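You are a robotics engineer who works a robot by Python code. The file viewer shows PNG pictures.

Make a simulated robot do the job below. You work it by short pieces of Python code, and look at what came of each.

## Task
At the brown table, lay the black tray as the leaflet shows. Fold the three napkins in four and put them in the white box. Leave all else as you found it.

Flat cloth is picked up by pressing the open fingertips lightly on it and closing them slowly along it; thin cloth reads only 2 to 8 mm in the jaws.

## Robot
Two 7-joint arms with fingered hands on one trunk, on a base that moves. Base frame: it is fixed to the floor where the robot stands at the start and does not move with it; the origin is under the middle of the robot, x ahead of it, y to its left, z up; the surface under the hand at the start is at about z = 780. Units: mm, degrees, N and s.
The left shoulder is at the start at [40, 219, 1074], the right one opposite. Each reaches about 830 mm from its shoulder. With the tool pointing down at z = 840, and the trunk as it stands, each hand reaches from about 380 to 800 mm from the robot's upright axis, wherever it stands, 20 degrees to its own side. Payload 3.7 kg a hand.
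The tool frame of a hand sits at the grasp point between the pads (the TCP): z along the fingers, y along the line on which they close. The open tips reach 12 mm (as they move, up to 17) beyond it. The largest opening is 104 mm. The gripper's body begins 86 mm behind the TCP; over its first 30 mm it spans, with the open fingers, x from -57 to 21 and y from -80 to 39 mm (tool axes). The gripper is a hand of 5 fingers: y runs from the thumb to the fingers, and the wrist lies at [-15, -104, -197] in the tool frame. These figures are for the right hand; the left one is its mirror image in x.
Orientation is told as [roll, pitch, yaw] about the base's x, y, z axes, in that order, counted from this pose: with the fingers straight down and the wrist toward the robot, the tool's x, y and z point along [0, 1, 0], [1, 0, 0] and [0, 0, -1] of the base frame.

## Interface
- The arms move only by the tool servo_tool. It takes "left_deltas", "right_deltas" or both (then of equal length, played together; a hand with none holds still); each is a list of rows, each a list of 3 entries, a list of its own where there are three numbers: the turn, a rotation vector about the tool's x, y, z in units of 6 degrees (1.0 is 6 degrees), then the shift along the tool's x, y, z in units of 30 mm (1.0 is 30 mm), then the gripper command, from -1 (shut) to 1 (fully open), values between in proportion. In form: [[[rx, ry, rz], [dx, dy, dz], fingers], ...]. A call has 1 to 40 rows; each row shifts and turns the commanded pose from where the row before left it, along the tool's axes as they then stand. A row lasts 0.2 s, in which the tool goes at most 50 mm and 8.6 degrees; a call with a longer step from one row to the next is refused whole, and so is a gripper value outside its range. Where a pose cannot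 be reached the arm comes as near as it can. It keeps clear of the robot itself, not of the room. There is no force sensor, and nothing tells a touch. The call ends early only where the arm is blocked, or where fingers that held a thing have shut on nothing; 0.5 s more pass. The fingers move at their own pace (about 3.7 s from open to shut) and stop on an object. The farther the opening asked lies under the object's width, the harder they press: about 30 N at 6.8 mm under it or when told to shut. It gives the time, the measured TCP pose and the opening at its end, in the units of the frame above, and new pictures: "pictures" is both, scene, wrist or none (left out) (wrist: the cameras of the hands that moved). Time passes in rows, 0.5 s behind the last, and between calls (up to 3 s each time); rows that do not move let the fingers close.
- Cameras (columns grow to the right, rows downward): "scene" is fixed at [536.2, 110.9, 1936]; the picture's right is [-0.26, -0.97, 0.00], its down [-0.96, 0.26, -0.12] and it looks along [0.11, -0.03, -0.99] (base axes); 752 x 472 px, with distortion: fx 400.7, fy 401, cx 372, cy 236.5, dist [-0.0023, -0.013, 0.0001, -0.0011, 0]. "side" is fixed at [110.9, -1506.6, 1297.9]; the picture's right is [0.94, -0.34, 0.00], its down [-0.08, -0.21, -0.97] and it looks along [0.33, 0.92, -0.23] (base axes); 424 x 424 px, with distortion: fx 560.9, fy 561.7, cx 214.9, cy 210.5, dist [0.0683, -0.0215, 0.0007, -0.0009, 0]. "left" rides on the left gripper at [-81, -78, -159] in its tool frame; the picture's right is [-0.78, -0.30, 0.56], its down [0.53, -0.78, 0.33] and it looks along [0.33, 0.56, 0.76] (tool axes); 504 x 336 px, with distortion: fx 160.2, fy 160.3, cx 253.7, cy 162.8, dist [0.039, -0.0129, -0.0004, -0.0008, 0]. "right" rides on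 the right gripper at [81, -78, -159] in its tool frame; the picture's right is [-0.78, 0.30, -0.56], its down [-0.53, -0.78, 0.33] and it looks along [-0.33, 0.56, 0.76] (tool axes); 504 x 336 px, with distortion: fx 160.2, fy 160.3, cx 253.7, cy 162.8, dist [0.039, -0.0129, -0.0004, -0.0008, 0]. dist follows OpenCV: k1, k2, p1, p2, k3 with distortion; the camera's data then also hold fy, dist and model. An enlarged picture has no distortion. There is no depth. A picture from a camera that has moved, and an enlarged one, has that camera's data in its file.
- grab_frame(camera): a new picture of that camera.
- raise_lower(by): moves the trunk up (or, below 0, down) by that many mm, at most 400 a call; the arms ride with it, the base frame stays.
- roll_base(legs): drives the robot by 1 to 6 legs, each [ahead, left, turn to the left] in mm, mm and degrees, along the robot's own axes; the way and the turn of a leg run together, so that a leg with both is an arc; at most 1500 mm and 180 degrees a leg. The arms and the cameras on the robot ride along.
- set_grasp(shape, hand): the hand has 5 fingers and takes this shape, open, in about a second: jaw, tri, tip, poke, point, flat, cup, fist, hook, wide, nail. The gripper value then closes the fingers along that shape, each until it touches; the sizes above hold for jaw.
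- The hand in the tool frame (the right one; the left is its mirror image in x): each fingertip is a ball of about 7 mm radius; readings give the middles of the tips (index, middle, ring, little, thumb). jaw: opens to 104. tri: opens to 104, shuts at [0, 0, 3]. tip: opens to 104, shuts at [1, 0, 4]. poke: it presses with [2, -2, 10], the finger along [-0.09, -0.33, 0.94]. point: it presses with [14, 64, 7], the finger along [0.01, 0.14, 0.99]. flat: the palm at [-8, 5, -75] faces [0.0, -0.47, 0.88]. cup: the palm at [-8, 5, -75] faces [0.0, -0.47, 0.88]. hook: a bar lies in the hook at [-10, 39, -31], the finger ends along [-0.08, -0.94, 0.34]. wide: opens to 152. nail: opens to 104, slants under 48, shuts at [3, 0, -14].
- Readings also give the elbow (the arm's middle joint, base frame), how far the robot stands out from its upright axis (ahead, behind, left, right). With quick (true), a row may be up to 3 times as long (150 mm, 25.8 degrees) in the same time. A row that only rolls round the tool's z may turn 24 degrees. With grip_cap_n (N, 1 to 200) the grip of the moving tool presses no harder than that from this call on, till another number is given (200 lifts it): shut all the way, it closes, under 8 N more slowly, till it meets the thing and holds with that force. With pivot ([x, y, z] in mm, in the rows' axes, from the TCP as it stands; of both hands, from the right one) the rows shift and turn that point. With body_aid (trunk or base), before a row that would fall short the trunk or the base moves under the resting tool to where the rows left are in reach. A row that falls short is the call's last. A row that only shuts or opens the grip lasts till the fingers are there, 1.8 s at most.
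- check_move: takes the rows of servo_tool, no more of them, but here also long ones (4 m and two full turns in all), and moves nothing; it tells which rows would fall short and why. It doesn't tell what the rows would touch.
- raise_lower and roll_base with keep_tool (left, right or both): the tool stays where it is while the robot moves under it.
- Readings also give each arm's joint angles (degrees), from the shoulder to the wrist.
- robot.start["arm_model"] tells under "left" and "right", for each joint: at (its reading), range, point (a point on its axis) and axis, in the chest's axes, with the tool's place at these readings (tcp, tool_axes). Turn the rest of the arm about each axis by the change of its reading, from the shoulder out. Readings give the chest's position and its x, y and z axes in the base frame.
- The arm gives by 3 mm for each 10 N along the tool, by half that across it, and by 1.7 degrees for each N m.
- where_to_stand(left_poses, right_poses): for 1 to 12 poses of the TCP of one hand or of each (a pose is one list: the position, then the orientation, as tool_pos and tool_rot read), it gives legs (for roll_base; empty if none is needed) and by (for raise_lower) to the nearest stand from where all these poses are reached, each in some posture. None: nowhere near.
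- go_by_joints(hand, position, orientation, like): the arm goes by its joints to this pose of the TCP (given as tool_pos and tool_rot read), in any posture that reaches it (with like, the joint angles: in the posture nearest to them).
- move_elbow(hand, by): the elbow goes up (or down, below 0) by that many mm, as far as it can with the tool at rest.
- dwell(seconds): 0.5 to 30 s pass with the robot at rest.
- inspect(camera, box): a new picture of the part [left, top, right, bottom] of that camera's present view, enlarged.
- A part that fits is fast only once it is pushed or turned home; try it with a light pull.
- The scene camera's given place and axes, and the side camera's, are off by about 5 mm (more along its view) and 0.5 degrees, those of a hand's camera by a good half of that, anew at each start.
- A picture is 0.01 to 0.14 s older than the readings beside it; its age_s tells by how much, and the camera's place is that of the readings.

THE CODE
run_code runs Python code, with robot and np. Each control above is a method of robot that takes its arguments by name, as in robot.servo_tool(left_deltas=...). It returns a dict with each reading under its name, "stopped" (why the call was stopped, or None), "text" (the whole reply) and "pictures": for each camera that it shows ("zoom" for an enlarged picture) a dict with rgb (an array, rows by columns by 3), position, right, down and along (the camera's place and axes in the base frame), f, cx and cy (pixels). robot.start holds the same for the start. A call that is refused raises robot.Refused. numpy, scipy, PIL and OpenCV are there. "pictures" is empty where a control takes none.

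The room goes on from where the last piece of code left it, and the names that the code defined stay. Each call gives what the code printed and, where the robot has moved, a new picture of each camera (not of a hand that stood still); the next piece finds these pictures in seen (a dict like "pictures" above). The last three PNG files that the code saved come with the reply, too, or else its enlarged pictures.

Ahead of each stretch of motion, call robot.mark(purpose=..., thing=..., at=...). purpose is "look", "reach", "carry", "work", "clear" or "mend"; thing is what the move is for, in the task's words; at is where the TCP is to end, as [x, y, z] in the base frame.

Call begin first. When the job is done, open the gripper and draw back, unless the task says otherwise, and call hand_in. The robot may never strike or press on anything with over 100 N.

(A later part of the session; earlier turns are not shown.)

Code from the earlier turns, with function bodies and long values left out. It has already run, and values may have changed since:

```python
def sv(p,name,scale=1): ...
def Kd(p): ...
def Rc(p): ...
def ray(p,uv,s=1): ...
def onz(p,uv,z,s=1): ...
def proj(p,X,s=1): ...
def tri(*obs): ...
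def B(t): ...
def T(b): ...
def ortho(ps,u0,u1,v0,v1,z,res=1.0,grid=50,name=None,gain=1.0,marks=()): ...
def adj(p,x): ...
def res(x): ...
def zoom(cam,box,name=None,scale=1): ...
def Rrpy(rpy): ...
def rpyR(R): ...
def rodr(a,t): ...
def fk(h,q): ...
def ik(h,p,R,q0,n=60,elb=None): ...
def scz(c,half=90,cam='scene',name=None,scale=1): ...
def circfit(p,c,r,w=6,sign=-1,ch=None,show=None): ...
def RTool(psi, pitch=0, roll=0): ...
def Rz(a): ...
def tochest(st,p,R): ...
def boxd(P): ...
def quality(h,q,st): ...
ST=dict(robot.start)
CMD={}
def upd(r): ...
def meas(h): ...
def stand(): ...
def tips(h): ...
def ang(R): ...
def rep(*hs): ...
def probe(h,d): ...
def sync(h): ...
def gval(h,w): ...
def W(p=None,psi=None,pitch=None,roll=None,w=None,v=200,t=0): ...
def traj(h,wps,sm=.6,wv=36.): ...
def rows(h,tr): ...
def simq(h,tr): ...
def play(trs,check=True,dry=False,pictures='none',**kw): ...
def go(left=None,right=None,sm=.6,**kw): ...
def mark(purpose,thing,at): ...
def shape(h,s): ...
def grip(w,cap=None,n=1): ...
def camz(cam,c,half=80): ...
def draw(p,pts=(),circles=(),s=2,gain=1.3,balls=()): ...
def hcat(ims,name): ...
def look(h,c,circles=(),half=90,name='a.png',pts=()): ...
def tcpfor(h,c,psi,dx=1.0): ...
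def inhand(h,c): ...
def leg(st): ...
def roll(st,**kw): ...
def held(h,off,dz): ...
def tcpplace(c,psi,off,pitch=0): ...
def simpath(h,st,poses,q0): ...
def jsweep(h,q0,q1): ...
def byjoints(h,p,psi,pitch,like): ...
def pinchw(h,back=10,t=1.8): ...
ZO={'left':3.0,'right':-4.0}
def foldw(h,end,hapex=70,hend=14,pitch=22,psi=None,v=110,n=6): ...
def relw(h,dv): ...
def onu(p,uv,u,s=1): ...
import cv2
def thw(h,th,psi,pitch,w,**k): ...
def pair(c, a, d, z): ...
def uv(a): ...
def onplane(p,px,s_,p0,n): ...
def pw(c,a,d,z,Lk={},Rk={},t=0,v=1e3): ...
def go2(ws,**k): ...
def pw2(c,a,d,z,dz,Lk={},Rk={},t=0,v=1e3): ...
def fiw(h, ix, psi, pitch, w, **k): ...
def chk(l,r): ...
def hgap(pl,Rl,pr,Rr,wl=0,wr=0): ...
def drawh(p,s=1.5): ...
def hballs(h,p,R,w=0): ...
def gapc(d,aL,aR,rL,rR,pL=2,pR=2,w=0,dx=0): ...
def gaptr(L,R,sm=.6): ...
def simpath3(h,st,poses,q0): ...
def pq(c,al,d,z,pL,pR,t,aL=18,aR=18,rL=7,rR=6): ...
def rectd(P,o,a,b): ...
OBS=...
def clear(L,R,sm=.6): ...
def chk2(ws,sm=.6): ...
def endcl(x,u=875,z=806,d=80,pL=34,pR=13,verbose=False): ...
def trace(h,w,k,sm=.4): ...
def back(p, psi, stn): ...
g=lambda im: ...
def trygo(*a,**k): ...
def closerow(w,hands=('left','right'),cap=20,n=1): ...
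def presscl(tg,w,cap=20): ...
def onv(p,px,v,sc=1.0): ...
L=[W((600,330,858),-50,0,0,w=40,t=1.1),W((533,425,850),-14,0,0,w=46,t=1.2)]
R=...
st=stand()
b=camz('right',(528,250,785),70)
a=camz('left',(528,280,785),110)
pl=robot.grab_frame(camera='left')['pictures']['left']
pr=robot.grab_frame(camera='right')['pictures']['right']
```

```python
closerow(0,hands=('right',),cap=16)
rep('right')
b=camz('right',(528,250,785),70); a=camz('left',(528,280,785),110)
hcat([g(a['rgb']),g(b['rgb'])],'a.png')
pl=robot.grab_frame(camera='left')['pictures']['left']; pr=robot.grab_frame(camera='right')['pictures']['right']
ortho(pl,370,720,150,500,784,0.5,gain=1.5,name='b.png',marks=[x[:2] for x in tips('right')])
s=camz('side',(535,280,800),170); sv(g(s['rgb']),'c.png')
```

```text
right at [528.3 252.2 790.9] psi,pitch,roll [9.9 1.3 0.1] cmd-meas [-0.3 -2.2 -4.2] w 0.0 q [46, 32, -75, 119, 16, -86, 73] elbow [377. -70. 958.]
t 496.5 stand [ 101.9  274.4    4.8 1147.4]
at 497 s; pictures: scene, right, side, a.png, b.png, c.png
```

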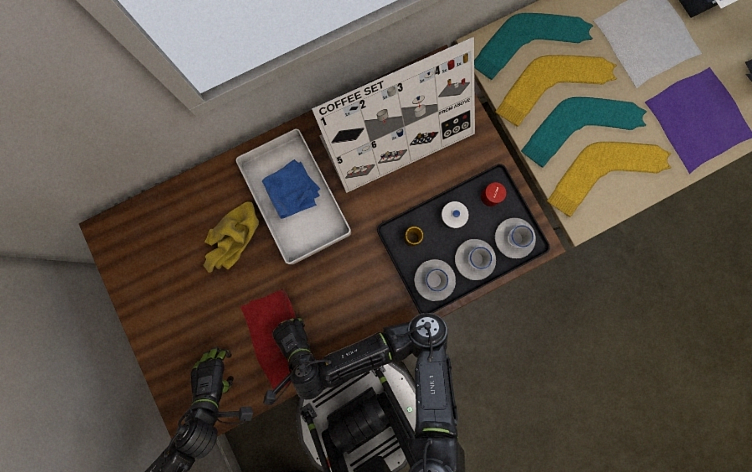

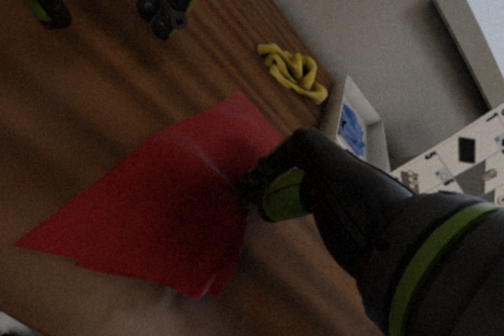

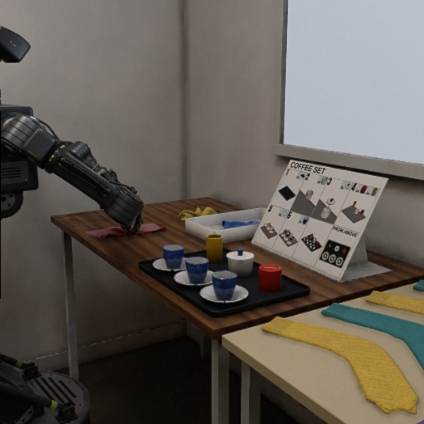

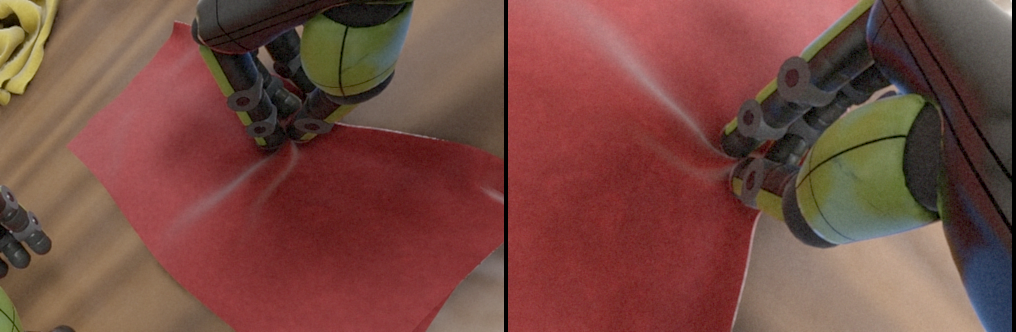

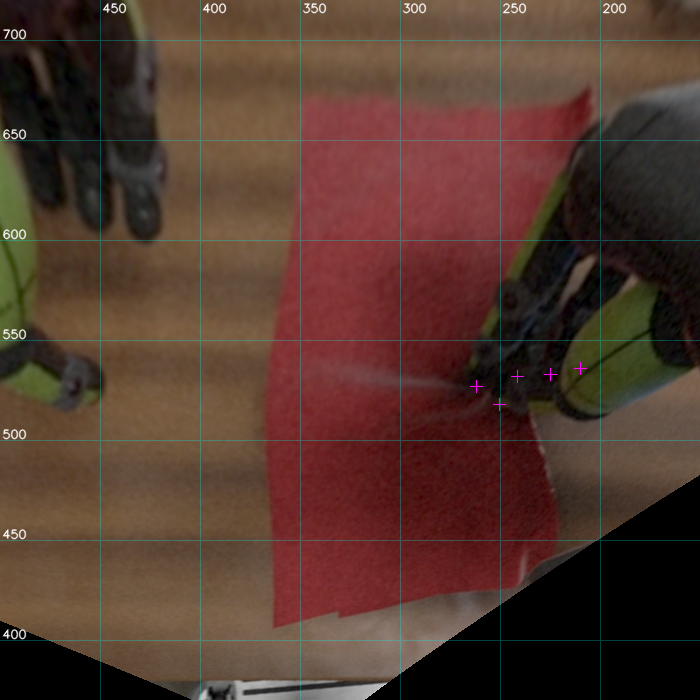

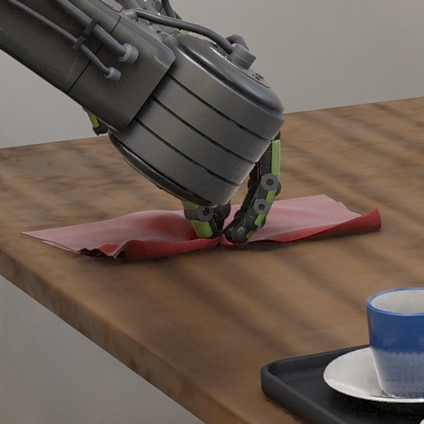

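```python
b=camz('right',(526,250,788),30); a=camz('left',(526,255,788),45); s=camz('side',(526,245,790),45)
hcat([g(a['rgb']),g(b['rgb'])],'a.png'); sv(g(s['rgb']),'b.png'); print(ST['right_fingertips'])
```

```text
[[9.7, 0.2, 3.7], [-11.2, 1.7, 3.7], [-27.8, 0.1, 0.2], [-42.8, 0.7, -12.0], [0.1, -10.4, 2.8]]
at 497 s; pictures: a.png, b.png
```

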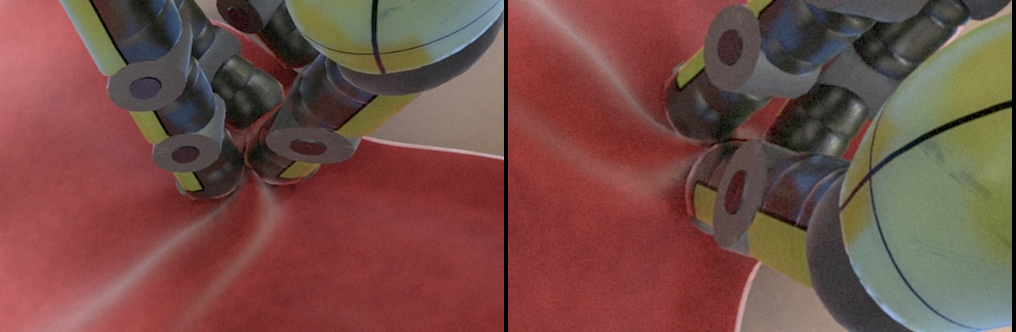

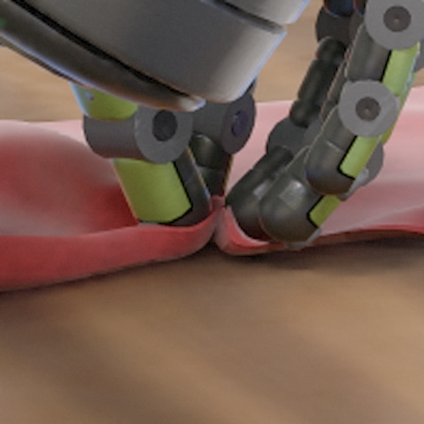

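```python
mark('mend','red napkin',(536,254,787))
R=[W((528,252,793),w=14,t=0.5),W((532,253,812),7,1.5,0,w=40,t=0.8),W((536,254,808),7,1.5,0,w=72,t=1.1),W((536,254,787.5),t=0.6)]
trygo(right=R,sm=.4,grip_cap_n=20)
rep('right'); print(tips('right'))
b=camz('right',(536,254,785),80); a=camz('left',(528,280,785),110)
hcat([g(a['rgb']),g(b['rgb'])],'a.png')
pl=robot.grab_frame(camera='left')['pictures']['left']; pr=robot.grab_frame(camera='right')['pictures']['right']
ortho(pl,370,720,150,500,784,0.5,gain=1.5,name='b.png',marks=[x[:2] for x in tips('right')]); ortho(pr,370,720,150,500,784,0.5,gain=1.5,name='c.png',marks=[x[:2] for x in tips('right')])
```

```text
right at [536.3 255.3 790.4] psi,pitch,roll [6.9 1.4 0.3] cmd-meas [-0.3 -1.3 -2.9] w 72.1 q [46, 30, -75, 117, 16, -88, 75] elbow [380. -63. 957.]
t 500.8 stand [ 101.9  274.3    4.8 1147.8]
[[577.3 267.1 787.8]
 [580.2 249.5 787.6]
 [582.7 233.2 791.3]
 [582.8 218.8 803.4]
 [492.3 250.1 786.3]]
at 501 s; pictures: scene, right, side, a.png, b.png, c.png
```

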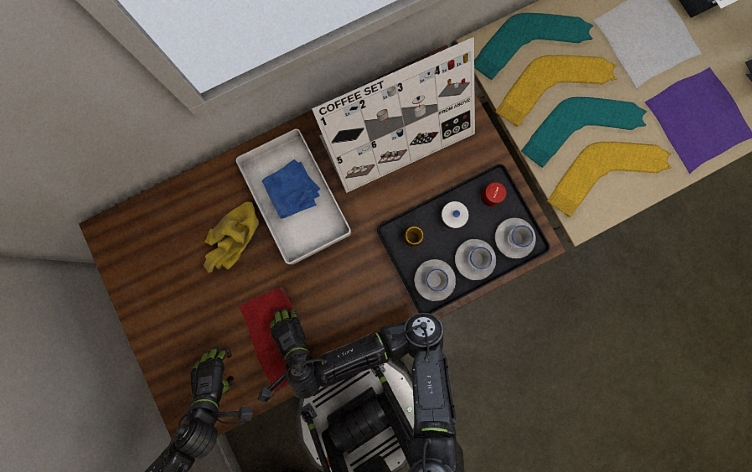

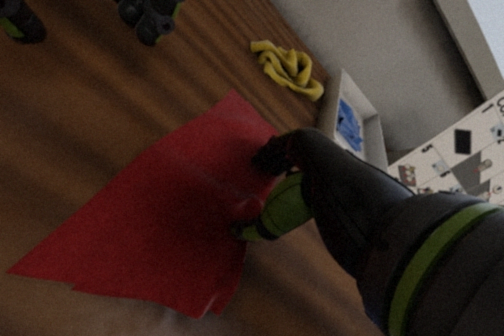

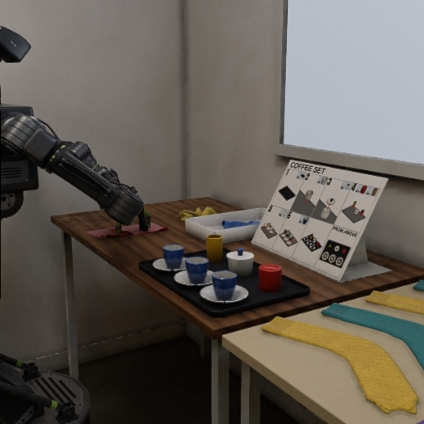

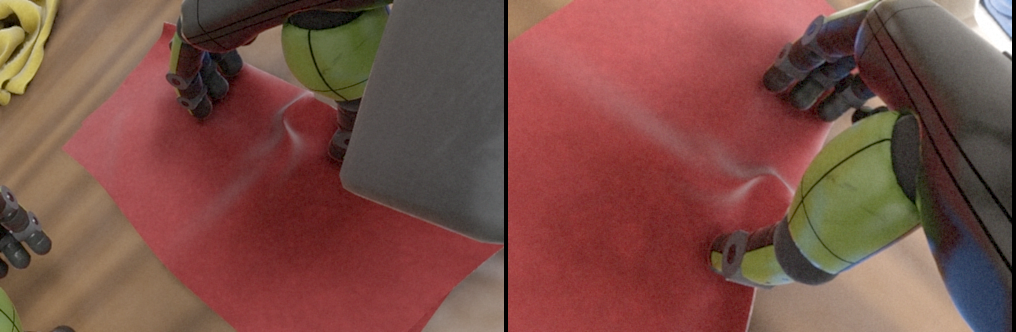

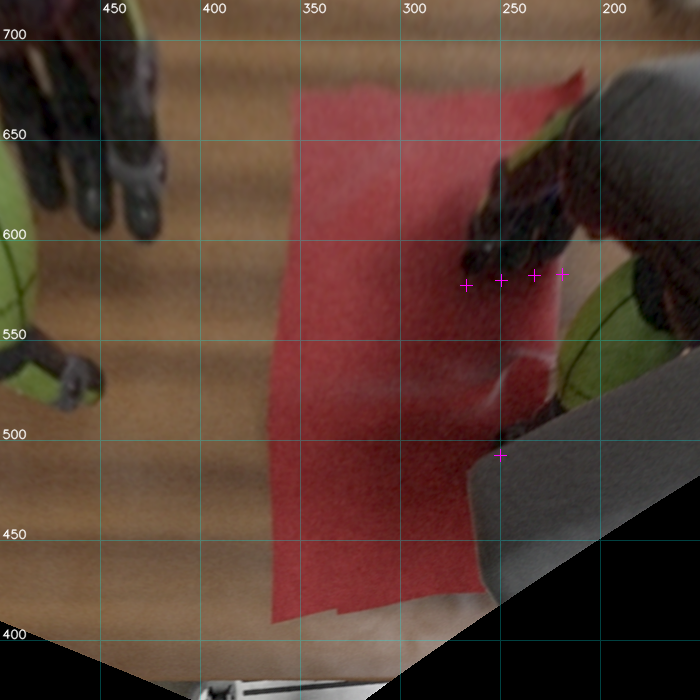

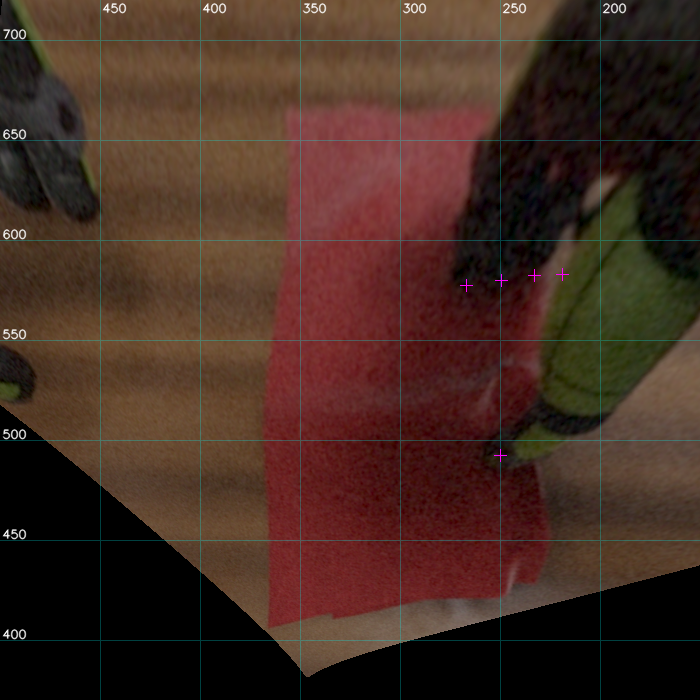

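```python
trygo(right=[W(w=24,t=2.4)],sm=.2,grip_cap_n=20)
rep('right'); print(tips('right'))
b=camz('right',(536,254,785),80); a=camz('left',(528,280,785),110)
hcat([g(a['rgb']),g(b['rgb'])],'a.png')
pr=robot.grab_frame(camera='right')['pictures']['right']
ortho(pr,370,720,150,500,784,0.5,gain=1.5,name='b.png',marks=[x[:2] for x in tips('right')])
s=camz('side',(535,260,800),120); sv(g(s['rgb']),'c.png')
```

```text
right at [536.3 255.  788.9] psi,pitch,roll [6.9 1.7 0. ] cmd-meas [-0.3 -1.  -1.4] w 18.6 q [46, 30, -75, 117, 15, -88, 75] elbow [380. -62. 956.]
t 507.6 stand [ 101.9  274.3    4.8 1147.8]
[[549.4 262.4 785.7]
 [553.1 245.6 786.5]
 [553.8 229.3 788.9]
 [557.  214.2 801.7]
 [527.  253.5 787.8]]
at 509 s; pictures: scene, right, side, a.png, b.png, c.png
```

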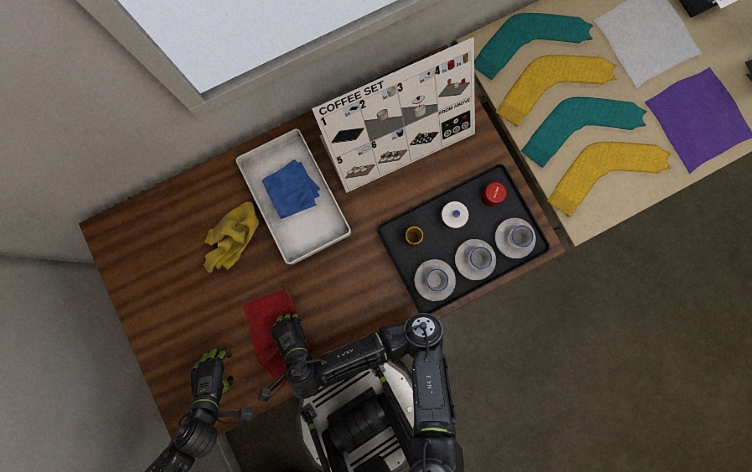

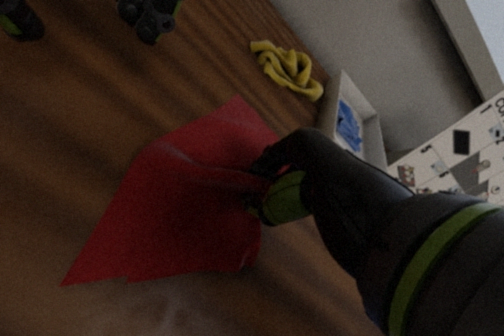

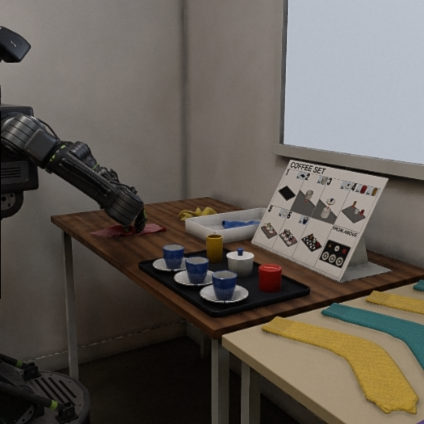

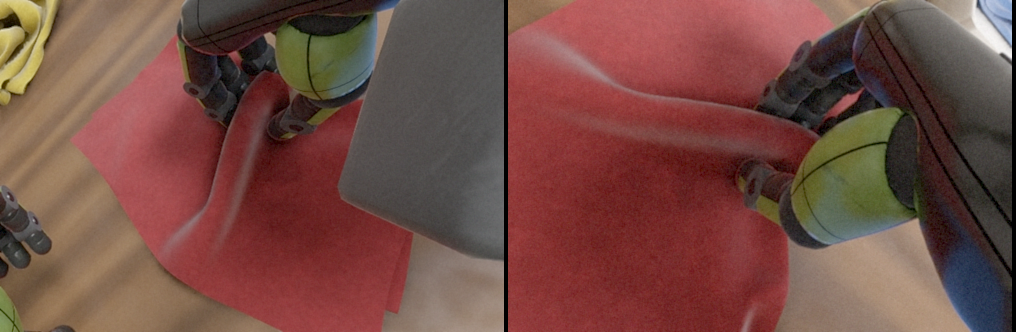

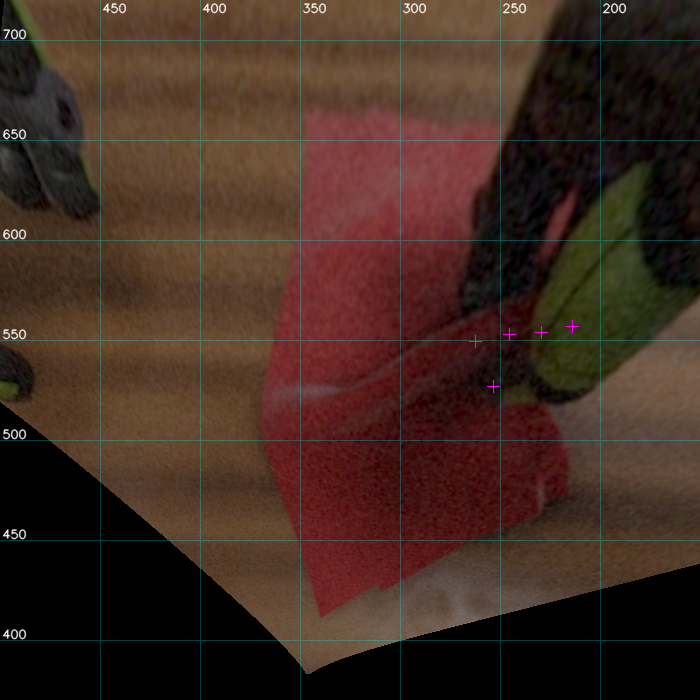

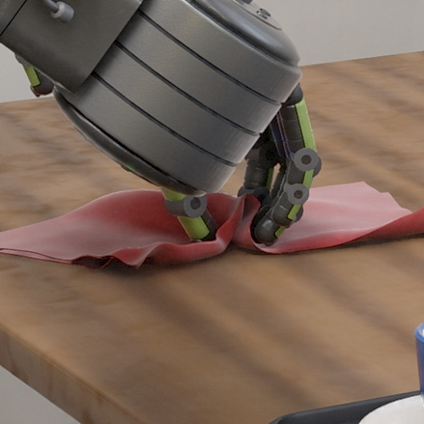

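```python
closerow(0,hands=('right',),cap=15)
rep('right')
assert ST['right_grip_width']>2
mark('reach','red napkin',(533,322,792))
R=[W((536,252,799),15,-23,12,t=1.2)]
L=[W(t=0.5),W((533,370,845),-11,0,0,w=64,t=1.0)]
print(gaptr(L,R,.5))
trygo(left=L,right=R,sm=.5)
rep('left','right')
b=camz('right',(536,300,785),130); a=camz('left',(528,300,785),130)
hcat([g(a['rgb']),g(b['rgb'])],'a.png')
pl=robot.grab_frame(camera='left')['pictures']['left']; pr=robot.grab_frame(camera='right')['pictures']['right']
ortho(pl,370,720,150,500,784,0.5,gain=1.5,name='b.png',marks=[x[:2] for x in tips('right')]); ortho(pr,370,720,150,500,784,0.5,gain=1.5,name='c.png',marks=[x[:2] for x in tips('right')])
```

```text
right at [536.4 255.  788.5] psi,pitch,roll [ 6.9  1.6 -0. ] cmd-meas [-0.4 -1.  -1. ] w 13.0 q [46, 30, -75, 117, 15, -88, 75] elbow [380. -62. 956.]
t 509.5 stand [ 101.9  274.3    4.8 1147.7]
('gap', 30.9, (0, 0), 'row', 2, 'of', 10)
left at [533.4 369.1 845.1] psi,pitch,roll [-11.3  -0.1  -0.1] cmd-meas [-0.4  0.9 -0.1] w 62.6 q [66, 35, -85, 120, 35, -78, 70] elbow [ 353.  687. 1042.]
right at [537.3 252.4 799.8] psi,pitch,roll [ 14.7 -22.8  11.9] cmd-meas [-1.3 -0.4 -0.8] w 10.0 q [52, 31, -65, 103, 53, -82, 58] elbow [397. -67. 981.]
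t 512.6 stand [ 101.9  274.3    4.8 1147.1]
at 513 s; pictures: scene, right, left, side, a.png, b.png, c.png
```

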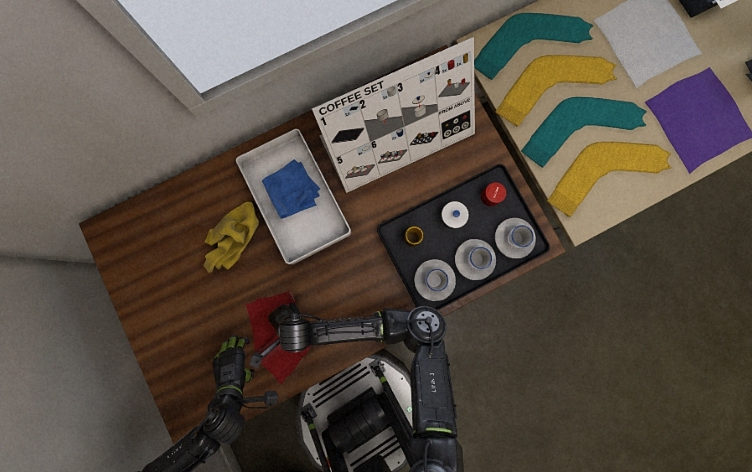

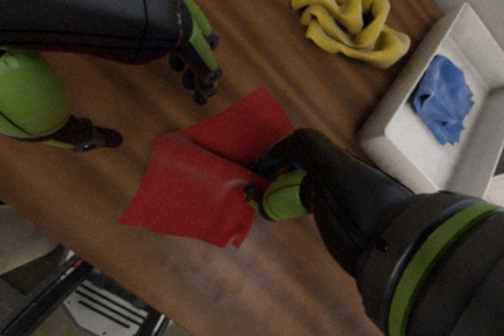

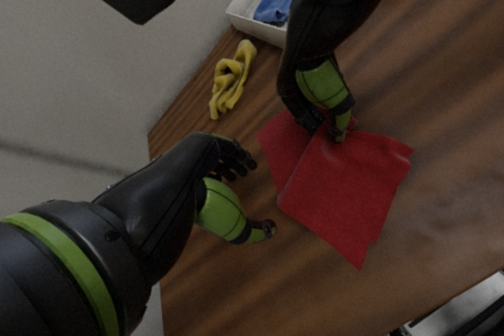

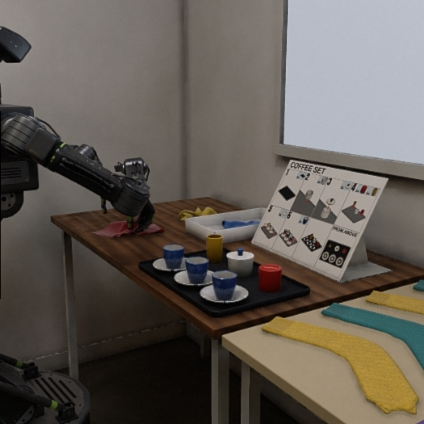

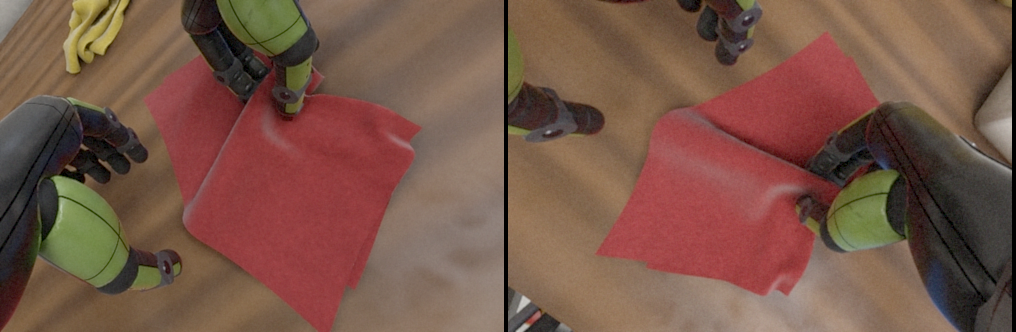

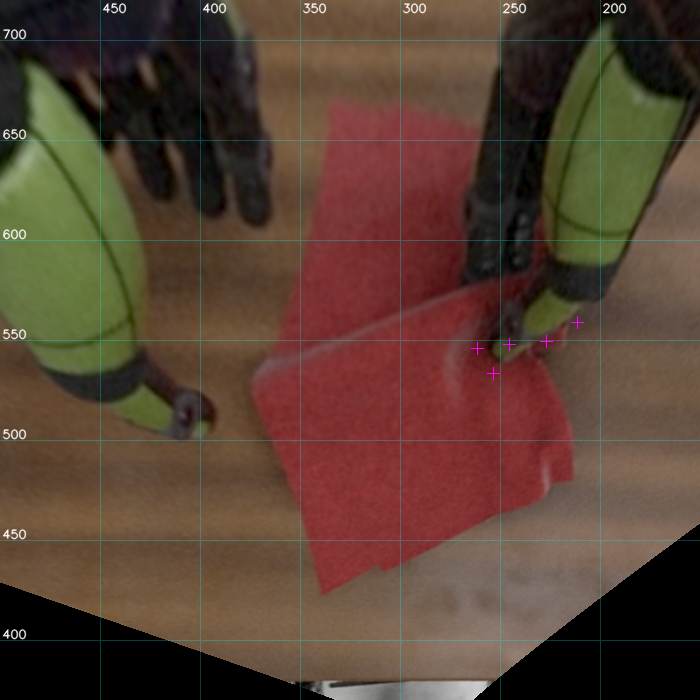

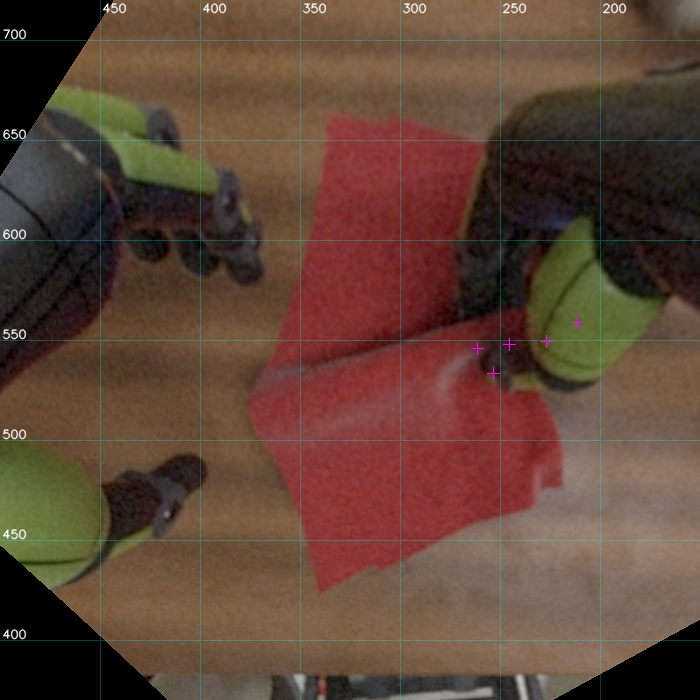

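```python
for v in (314,318,322):
  for psi in (-8,-12):
    L=[W((535,v+8,826),psi,0,0,w=56,t=0.6),W((535,v,812),t=0.4),W((535,v,792),t=0.6),W(w=5,t=1.5)]
    print(v,psi,gaptr(L,None,.4))
```

```text
314 -8 ('gap', 13.6, (13, 15), 'row', 7, 'of', 18)
314 -12 ('gap', 10.1, (13, 15), 'row', 7, 'of', 18)
318 -8 ('gap', 17.5, (13, 15), 'row', 7, 'of', 18)
318 -12 ('gap', 14.0, (13, 15), 'row', 7, 'of', 18)
322 -8 ('gap', 20.9, (53, 0), 'row', 4, 'of', 18)
322 -12 ('gap', 18.0, (13, 15), 'row', 7, 'of', 18)
at 513 s; pictures: none, as the robot has not moved
```

```python
L=[W((535,330,830),-8,0,0,w=56,t=0.6),W((535,319,815),t=0.4),W((535,319,792.5),t=0.6)]
trygo(left=L,sm=.4,grip_cap_n=16)
rep('left'); print(tips('left'))
b0=camz('right',(536,310,790),80)
closerow(0,hands=('left',),cap=15)
rep('left','right')
b=camz('right',(536,300,790),110); a=camz('left',(528,300,790),110)
hcat([g(a['rgb']),g(b['rgb']),g(b0['rgb'])],'a.png')
```

```text
left at [535.9 317.8 794.5] psi,pitch,roll [-8.1  0.4  0. ] cmd-meas [-0.9  1.2 -2. ] w 55.6 q [62, 25, -89, 111, 26, -79, 77] elbow [ 372.  635. 1007.]
t 514.9 stand [ 101.9  274.4    4.8 1146.6]
[[569.8 307.1 790.9]
 [572.2 323.4 791.2]
 [575.8 340.6 794.9]
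 [578.  354.1 806.7]
 [499.5 322.7 790.4]]
left at [535.9 317.7 795.2] psi,pitch,roll [-8.1  0.3  0. ] cmd-meas [-0.9  1.3 -2.7] w 0.0 q [62, 24, -89, 111, 26, -79, 77] elbow [ 372.  635. 1007.]
right at [536.5 251.9 799.8] psi,pitch,roll [ 14.7 -22.8  11.9] cmd-meas [-0.5  0.1 -0.8] w 10.0 q [52, 31, -65, 103, 53, -83, 58] elbow [397. -67. 980.]
t 518.2 stand [ 101.9  274.4    4.8 1146.5]
at 519 s; pictures: scene, left, side, a.png
```

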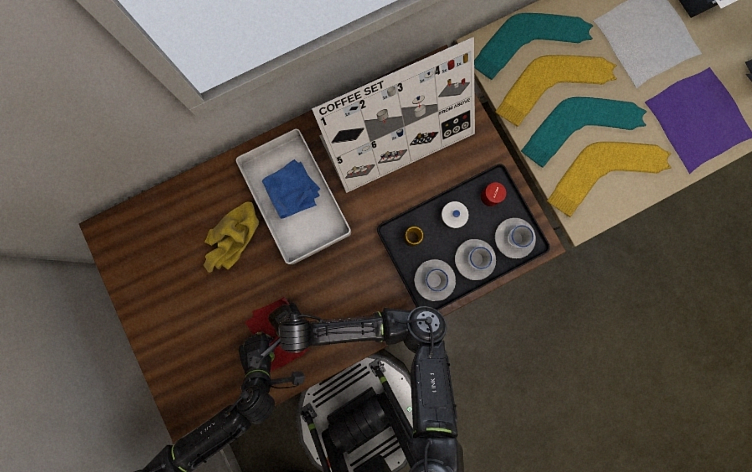

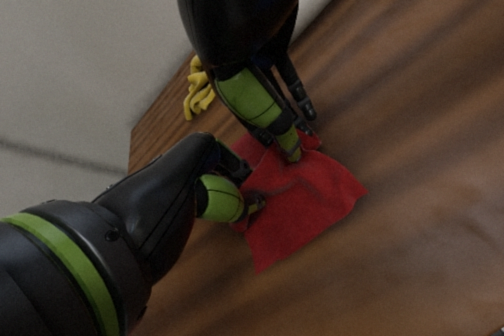

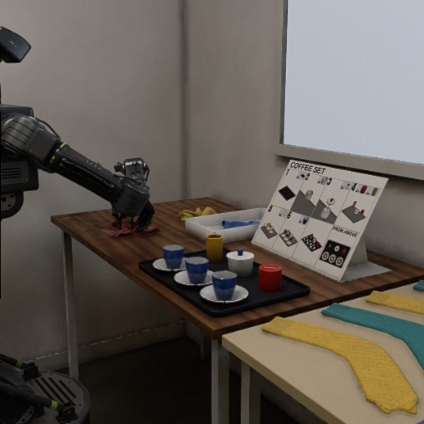

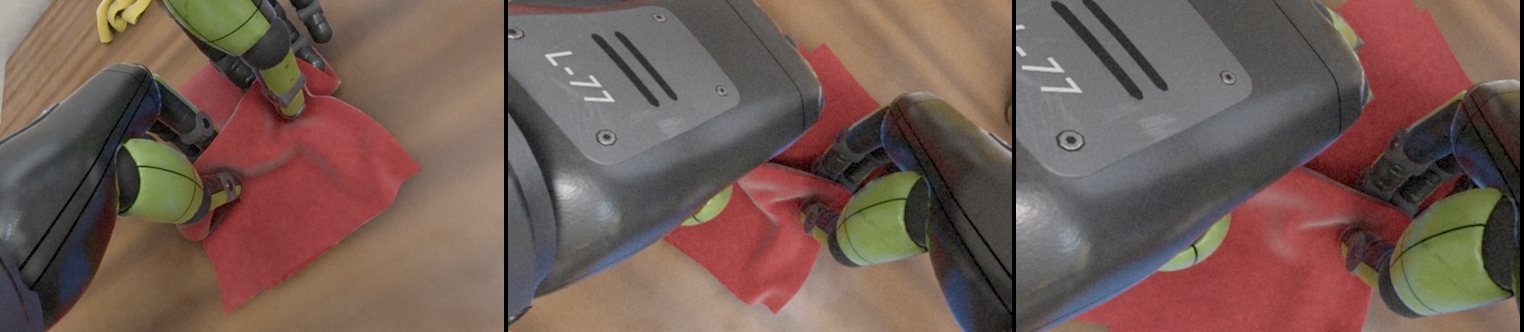

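```python
print(ST['left_fingertips'],ST['right_fingertips'])
a=camz('left',(535,318,795),45); s=camz('side',(535,310,800),90); sc=scz((535,310,790),130)
sv(g(a['rgb']),'a.png'); hcat([g(s['rgb']),g(sc['rgb'])],'b.png')
pl=robot.grab_frame(camera='left')['pictures']['left']
ortho(pl,370,720,150,500,784,0.5,gain=1.5,name='c.png',marks=[x[:2] for x in tips('right')]+[x[:2] for x in tips('left')])
```

```text
[[-10.3, 3.5, 4.0], [10.0, 3.5, 5.4], [27.7, 0.4, -0.1], [42.6, 2.0, -11.9], [-0.5, -9.5, 3.5]] [[6.1, 12.4, 2.7], [-10.2, 11.3, 3.0], [-28.1, 8.1, -0.2], [-43.2, 10.3, -12.3], [1.9, -3.2, 1.1]]
at 519 s; pictures: a.png, b.png, c.png
```

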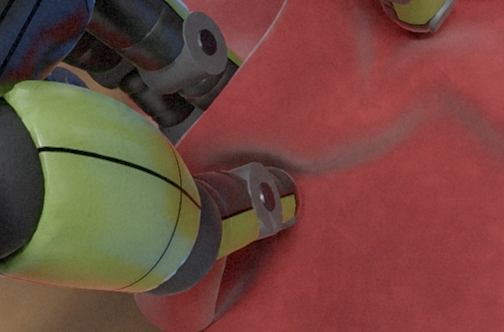

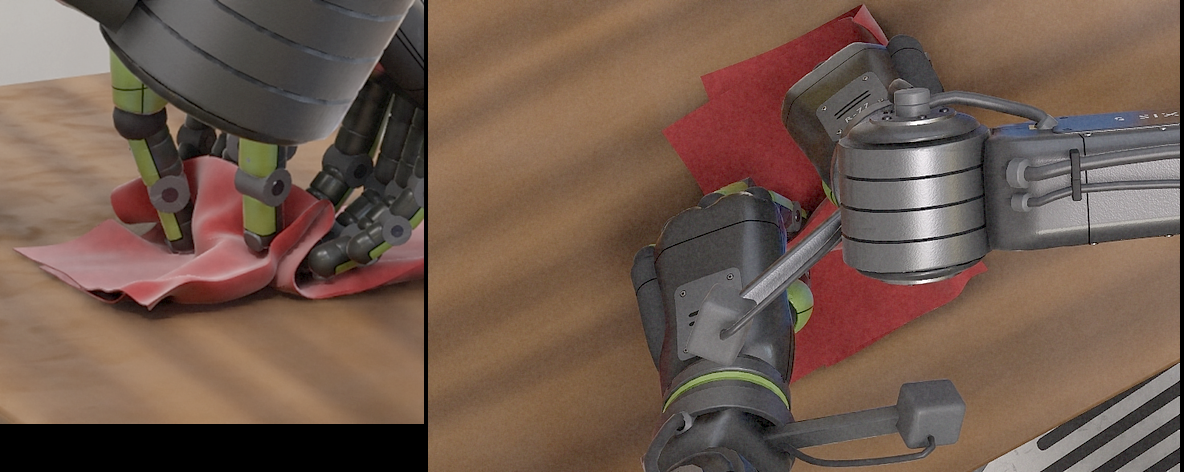

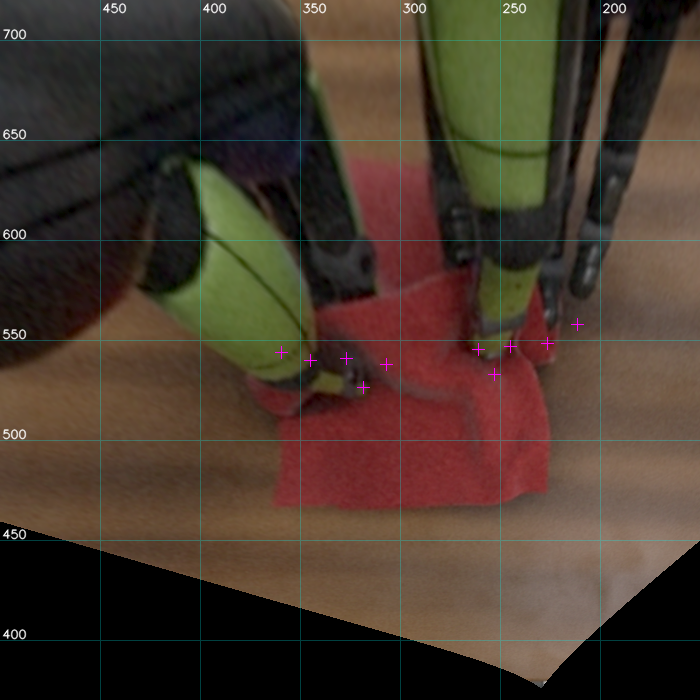

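```python
mark('carry','red napkin',(535,320,925))
L=[W((535,319,815),t=0.6),W((535,320,923),-12,8,-6,t=1.5)]
R=[W((536,252,812),t=0.6),W((535,252,916),14,-17,9,t=1.5)]
print(gaptr(L,R))
trygo(left=L,right=R)
rep('left','right')
s=camz('side',(535,285,870),130); sc=scz((535,290,860),130)
hcat([g(s['rgb']),g(sc['rgb'])],'b.png')
b=camz('right',(536,285,860),130); a=camz('left',(535,285,860),130)
hcat([g(a['rgb']),g(b['rgb'])],'a.png')
```

```text
('gap', 22.6, (13, 13), 'row', 0, 'of', 14)
left at [536.  318.  923.3] psi,pitch,roll [-11.7   7.7  -5.9] cmd-meas [-1.   2.  -0.3] w 0.0 q [71, 31, -79, 125, 35, -82, 76] elbow [ 375.  667. 1059.]
right at [535.4 252.1 916.9] psi,pitch,roll [ 14.  -17.1   9.1] cmd-meas [-0.4 -0.1 -0.9] w 10.0 q [62, 31, -59, 113, 58, -96, 64] elbow [ 424.  -65. 1026.]
t 521.9 stand [ 101.9  274.3    4.8 1147.2]
at 523 s; pictures: scene, right, left, side, b.png, a.png
```

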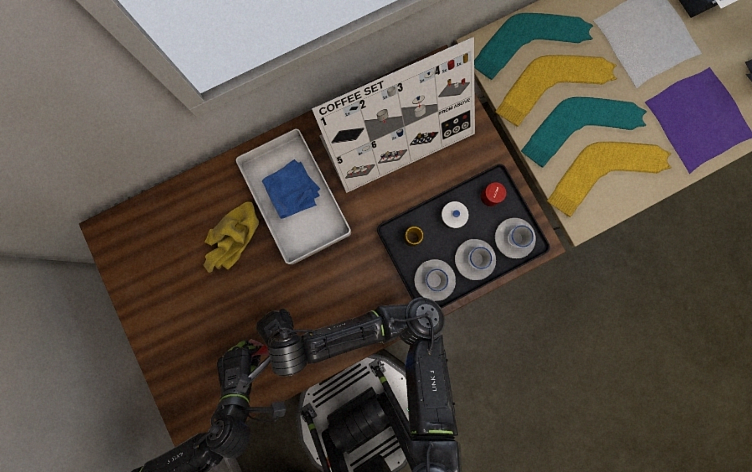

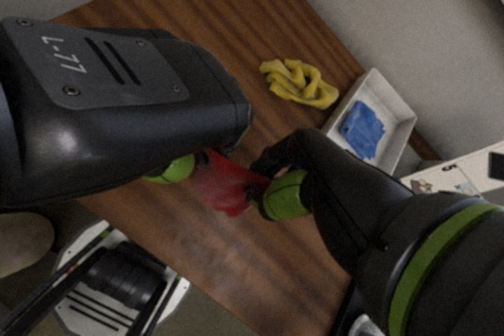

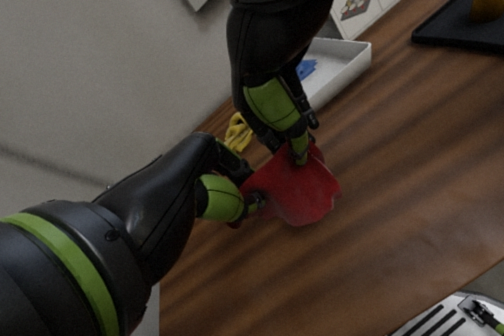

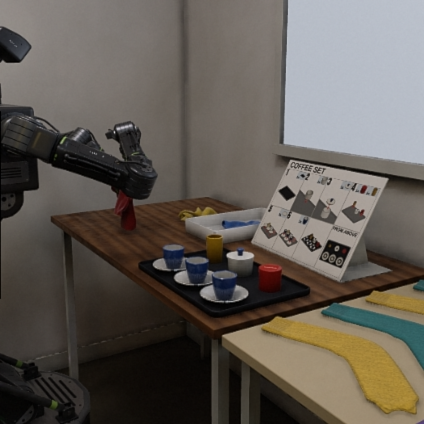

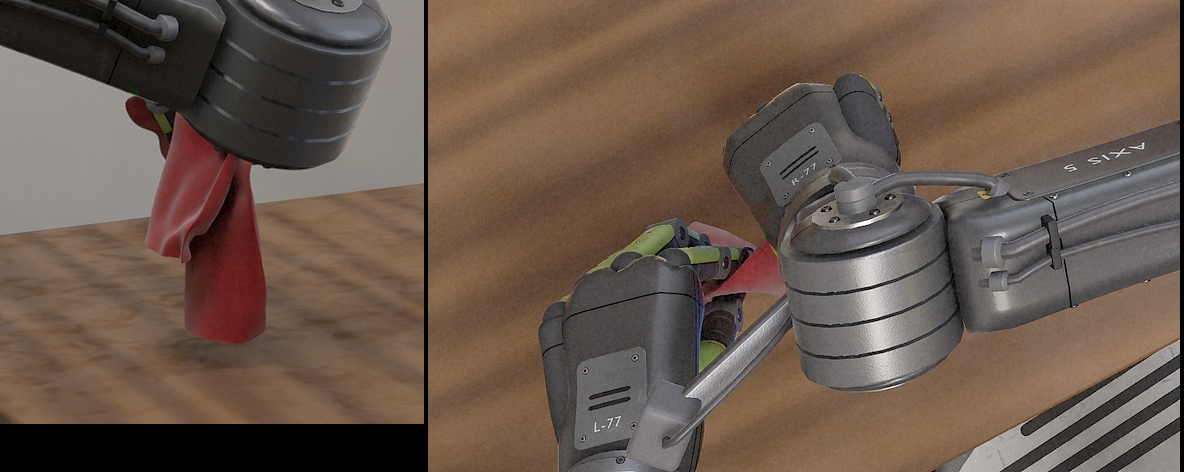

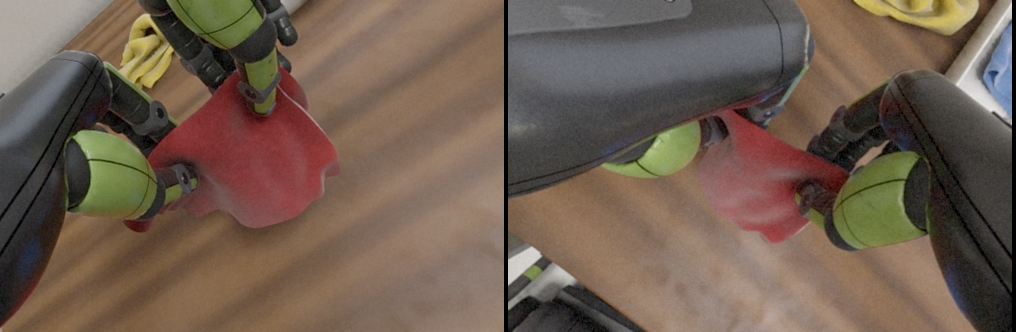

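```python
s=camz('side',(535,285,860),100); sv(cv2.resize(g(s['rgb']),None,fx=2,fy=2,interpolation=cv2.INTER_CUBIC),'a.png')
a=camz('left',(530,290,870),100); b=camz('right',(530,290,870),100)
hcat([cv2.resize(g(a['rgb']),None,fx=1.6,fy=1.6),cv2.resize(g(b['rgb']),None,fx=1.6,fy=1.6)],'b.png')
for z in (800,820,840,860,880,900): print(z,proj(s,B((535,240,z)))*2,proj(s,B((535,340,z)))*2)
```

```text
800 [508.9 713. ] [341.2 622.1]
820 [506.1 629.5] [338.1 541.8]
840 [503.4 545.6] [335.1 461.1]
860 [500.6 461.3] [332.  380.1]
880 [497.8 376.6] [329.  298.8]
900 [494.9 291.5] [325.9 217. ]
at 523 s; pictures: a.png, b.png
```

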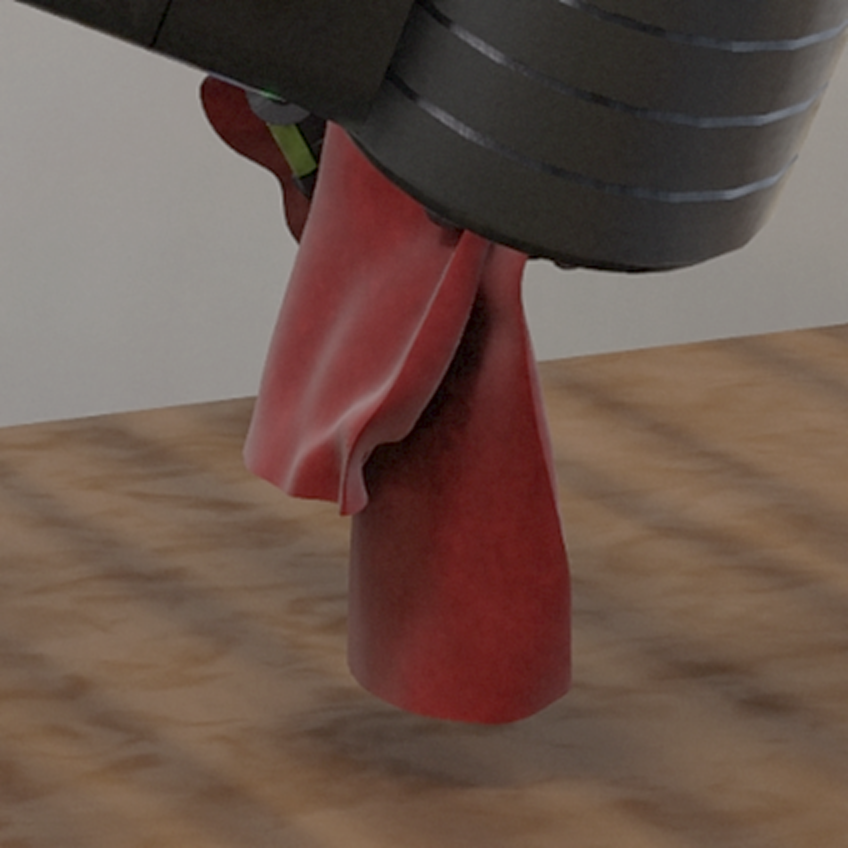

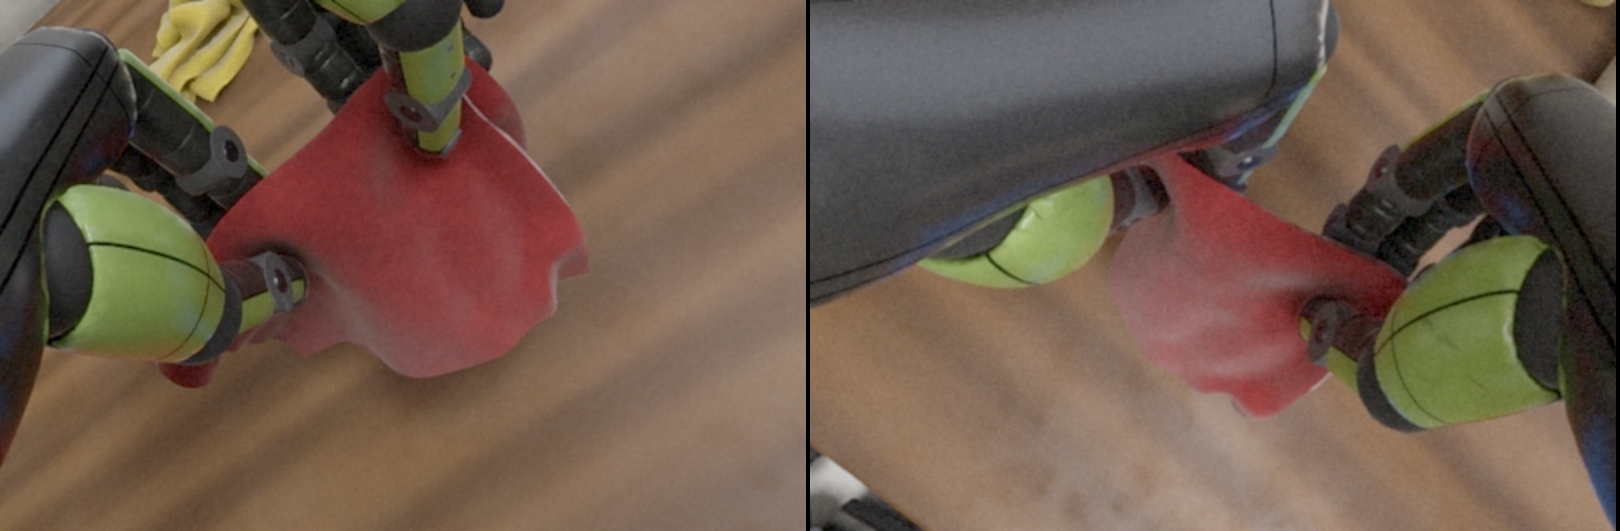

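```python
ns=(205,99,0,1147)
def fwd(p,psi,ns):
    st=stand(); d=Rz(-st[2])@(np.array(p,float)-[st[0],st[1],0]); return Rz(ns[2])@d+[ns[0],ns[1],0], psi-st[2]+ns[2]
for h in ('left','right'): print(h,fwd(CMD[h][0],ang(CMD[h][1])[0],ns))
def evalp(ps):
    for x in ps:
        wl,wr=pq(*x[:7],**x[7]); out={}
        for h,w in (('left',wl),('right',wr)):
            P,r=hballs(h,np.array(w['p'])-[0,0,ZO[h]],RTool(w['psi'],w['pitch'],w['roll']),x[8] if len(x)>8 else 8)
            for k,o in OBS.items():
                d=round(float((rectd(P,*o)-r).min()))
                if d<40: out[h[0]+':'+k]=d
        print(x[:6],hgap(wl['p'],RTool(wl['psi'],wl['pitch'],wl['roll']),wr['p'],RTool(wr['psi'],wr['pitch'],wr['roll']),8,8)[0],out)
for A in (dict(aL=12,aR=14,rL=6,rR=9),dict(aL=14,aR=14,rL=10,rR=5),dict(aL=16,aR=16,rL=10,rR=4)):
    print(A)
    evalp([((720,76),86,68,900,8,-17,1,A),((775,77),85,68,868,8,-17,1,A),((820,78),84,68,840,8,-17,1,A),((848,78),83,68,812,8,-17,1,A),((872,78),83,68,822,8,-17,1,A,26),((880,90),83,68,880,8,-17,1,A,26)])
```

```text
left (array([640.4, 108.3, 923. ]), np.float64(-16.799999999999997))
right (array([634.8,  40.6, 916. ]), np.float64(9.199999999999996))
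{'aL': 12, 'aR': 14, 'rL': 6, 'rR': 9}
((720, 76), 86, 68, 900, 8, -17) 26.2 {}
((775, 77), 85, 68, 868, 8, -17) 26.2 {'r:boxR': 34}
((820, 78), 84, 68, 840, 8, -17) 26.2 {'l:boxL': 18, 'r:boxR': 18}
((848, 78), 83, 68, 812, 8, -17) 26.2 {'l:boxL': 14, 'r:boxR': 11}
((872, 78), 83, 68, 822, 8, -17) 26.2 {'l:boxL': 17, 'r:leaflet': 39, 'r:boxR': 13}
((880, 90), 83, 68, 880, 8, -17) 26.2 {}
{'aL': 14, 'aR': 14, 'rL': 10, 'rR': 5}
((720, 76), 86, 68, 900, 8, -17) 24.2 {}
((775, 77), 85, 68, 868, 8, -17) 24.2 {'l:boxL': 37, 'r:boxR': 37}
((820, 78), 84, 68, 840, 8, -17) 24.2 {'l:boxL': 17, 'r:boxR': 19}
((848, 78), 83, 68, 812, 8, -17) 24.2 {'l:boxL': 14, 'r:boxR': 14}
((872, 78), 83, 68, 822, 8, -17) 24.2 {'l:boxL': 18, 'r:boxR': 16}
((880, 90), 83, 68, 880, 8, -17) 24.2 {}
{'aL': 16, 'aR': 16, 'rL': 10, 'rR': 4}
((720, 76), 86, 68, 900, 8, -17) 20.8 {}
((775, 77), 85, 68, 868, 8, -17) 20.8 {'l:boxL': 38, 'r:boxR': 38}
((820, 78), 84, 68, 840, 8, -17) 20.8 {'l:boxL': 18, 'r:boxR': 20}
((848, 78), 83, 68, 812, 8, -17) 20.8 {'l:boxL': 15, 'r:boxR': 16}
((872, 78), 83, 68, 822, 8, -17) 20.8 {'l:boxL': 19, 'r:boxR': 18}
((880, 90), 83, 68, 880, 8, -17) 20.8 {}
at 523 s; pictures: none, as the robot has not moved
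```

```python
mark('carry','red napkin',(640,108,923))
r=roll((205,99,0)); print(r['stopped'])
rep('left','right')
s=camz('side',(680,75,850),150); sc=scz((800,75,800),230)
sv(g(s['rgb']),'a.png')
ortho(sc,600,1080,-60,420,790,0.6,gain=1.3,name='b.png')
b=camz('right',(700,75,840),170); a=camz('left',(700,75,840),170)
hcat([g(a['rgb']),g(b['rgb'])],'c.png')
```

```text
None
left at [641.9 105.2 922.4] psi,pitch,roll [-16.7   8.   -5.9] cmd-meas [-0.5  1.1  0.4] w 0.0 q [71, 31, -80, 125, 35, -82, 76] elbow [ 511.  468. 1058.]
right at [635.4  39.3 916.1] psi,pitch,roll [  9.1 -17.2   9.2] cmd-meas [-0.7  0.8  0.5] w 10.0 q [62, 31, -59, 113, 58, -96, 64] elbow [ 496. -266. 1026.]
t 525.2 stand [ 204.9   99.9   -0.1 1147.3]
at 526 s; pictures: scene, right, left, side, a.png, b.png, c.png
```

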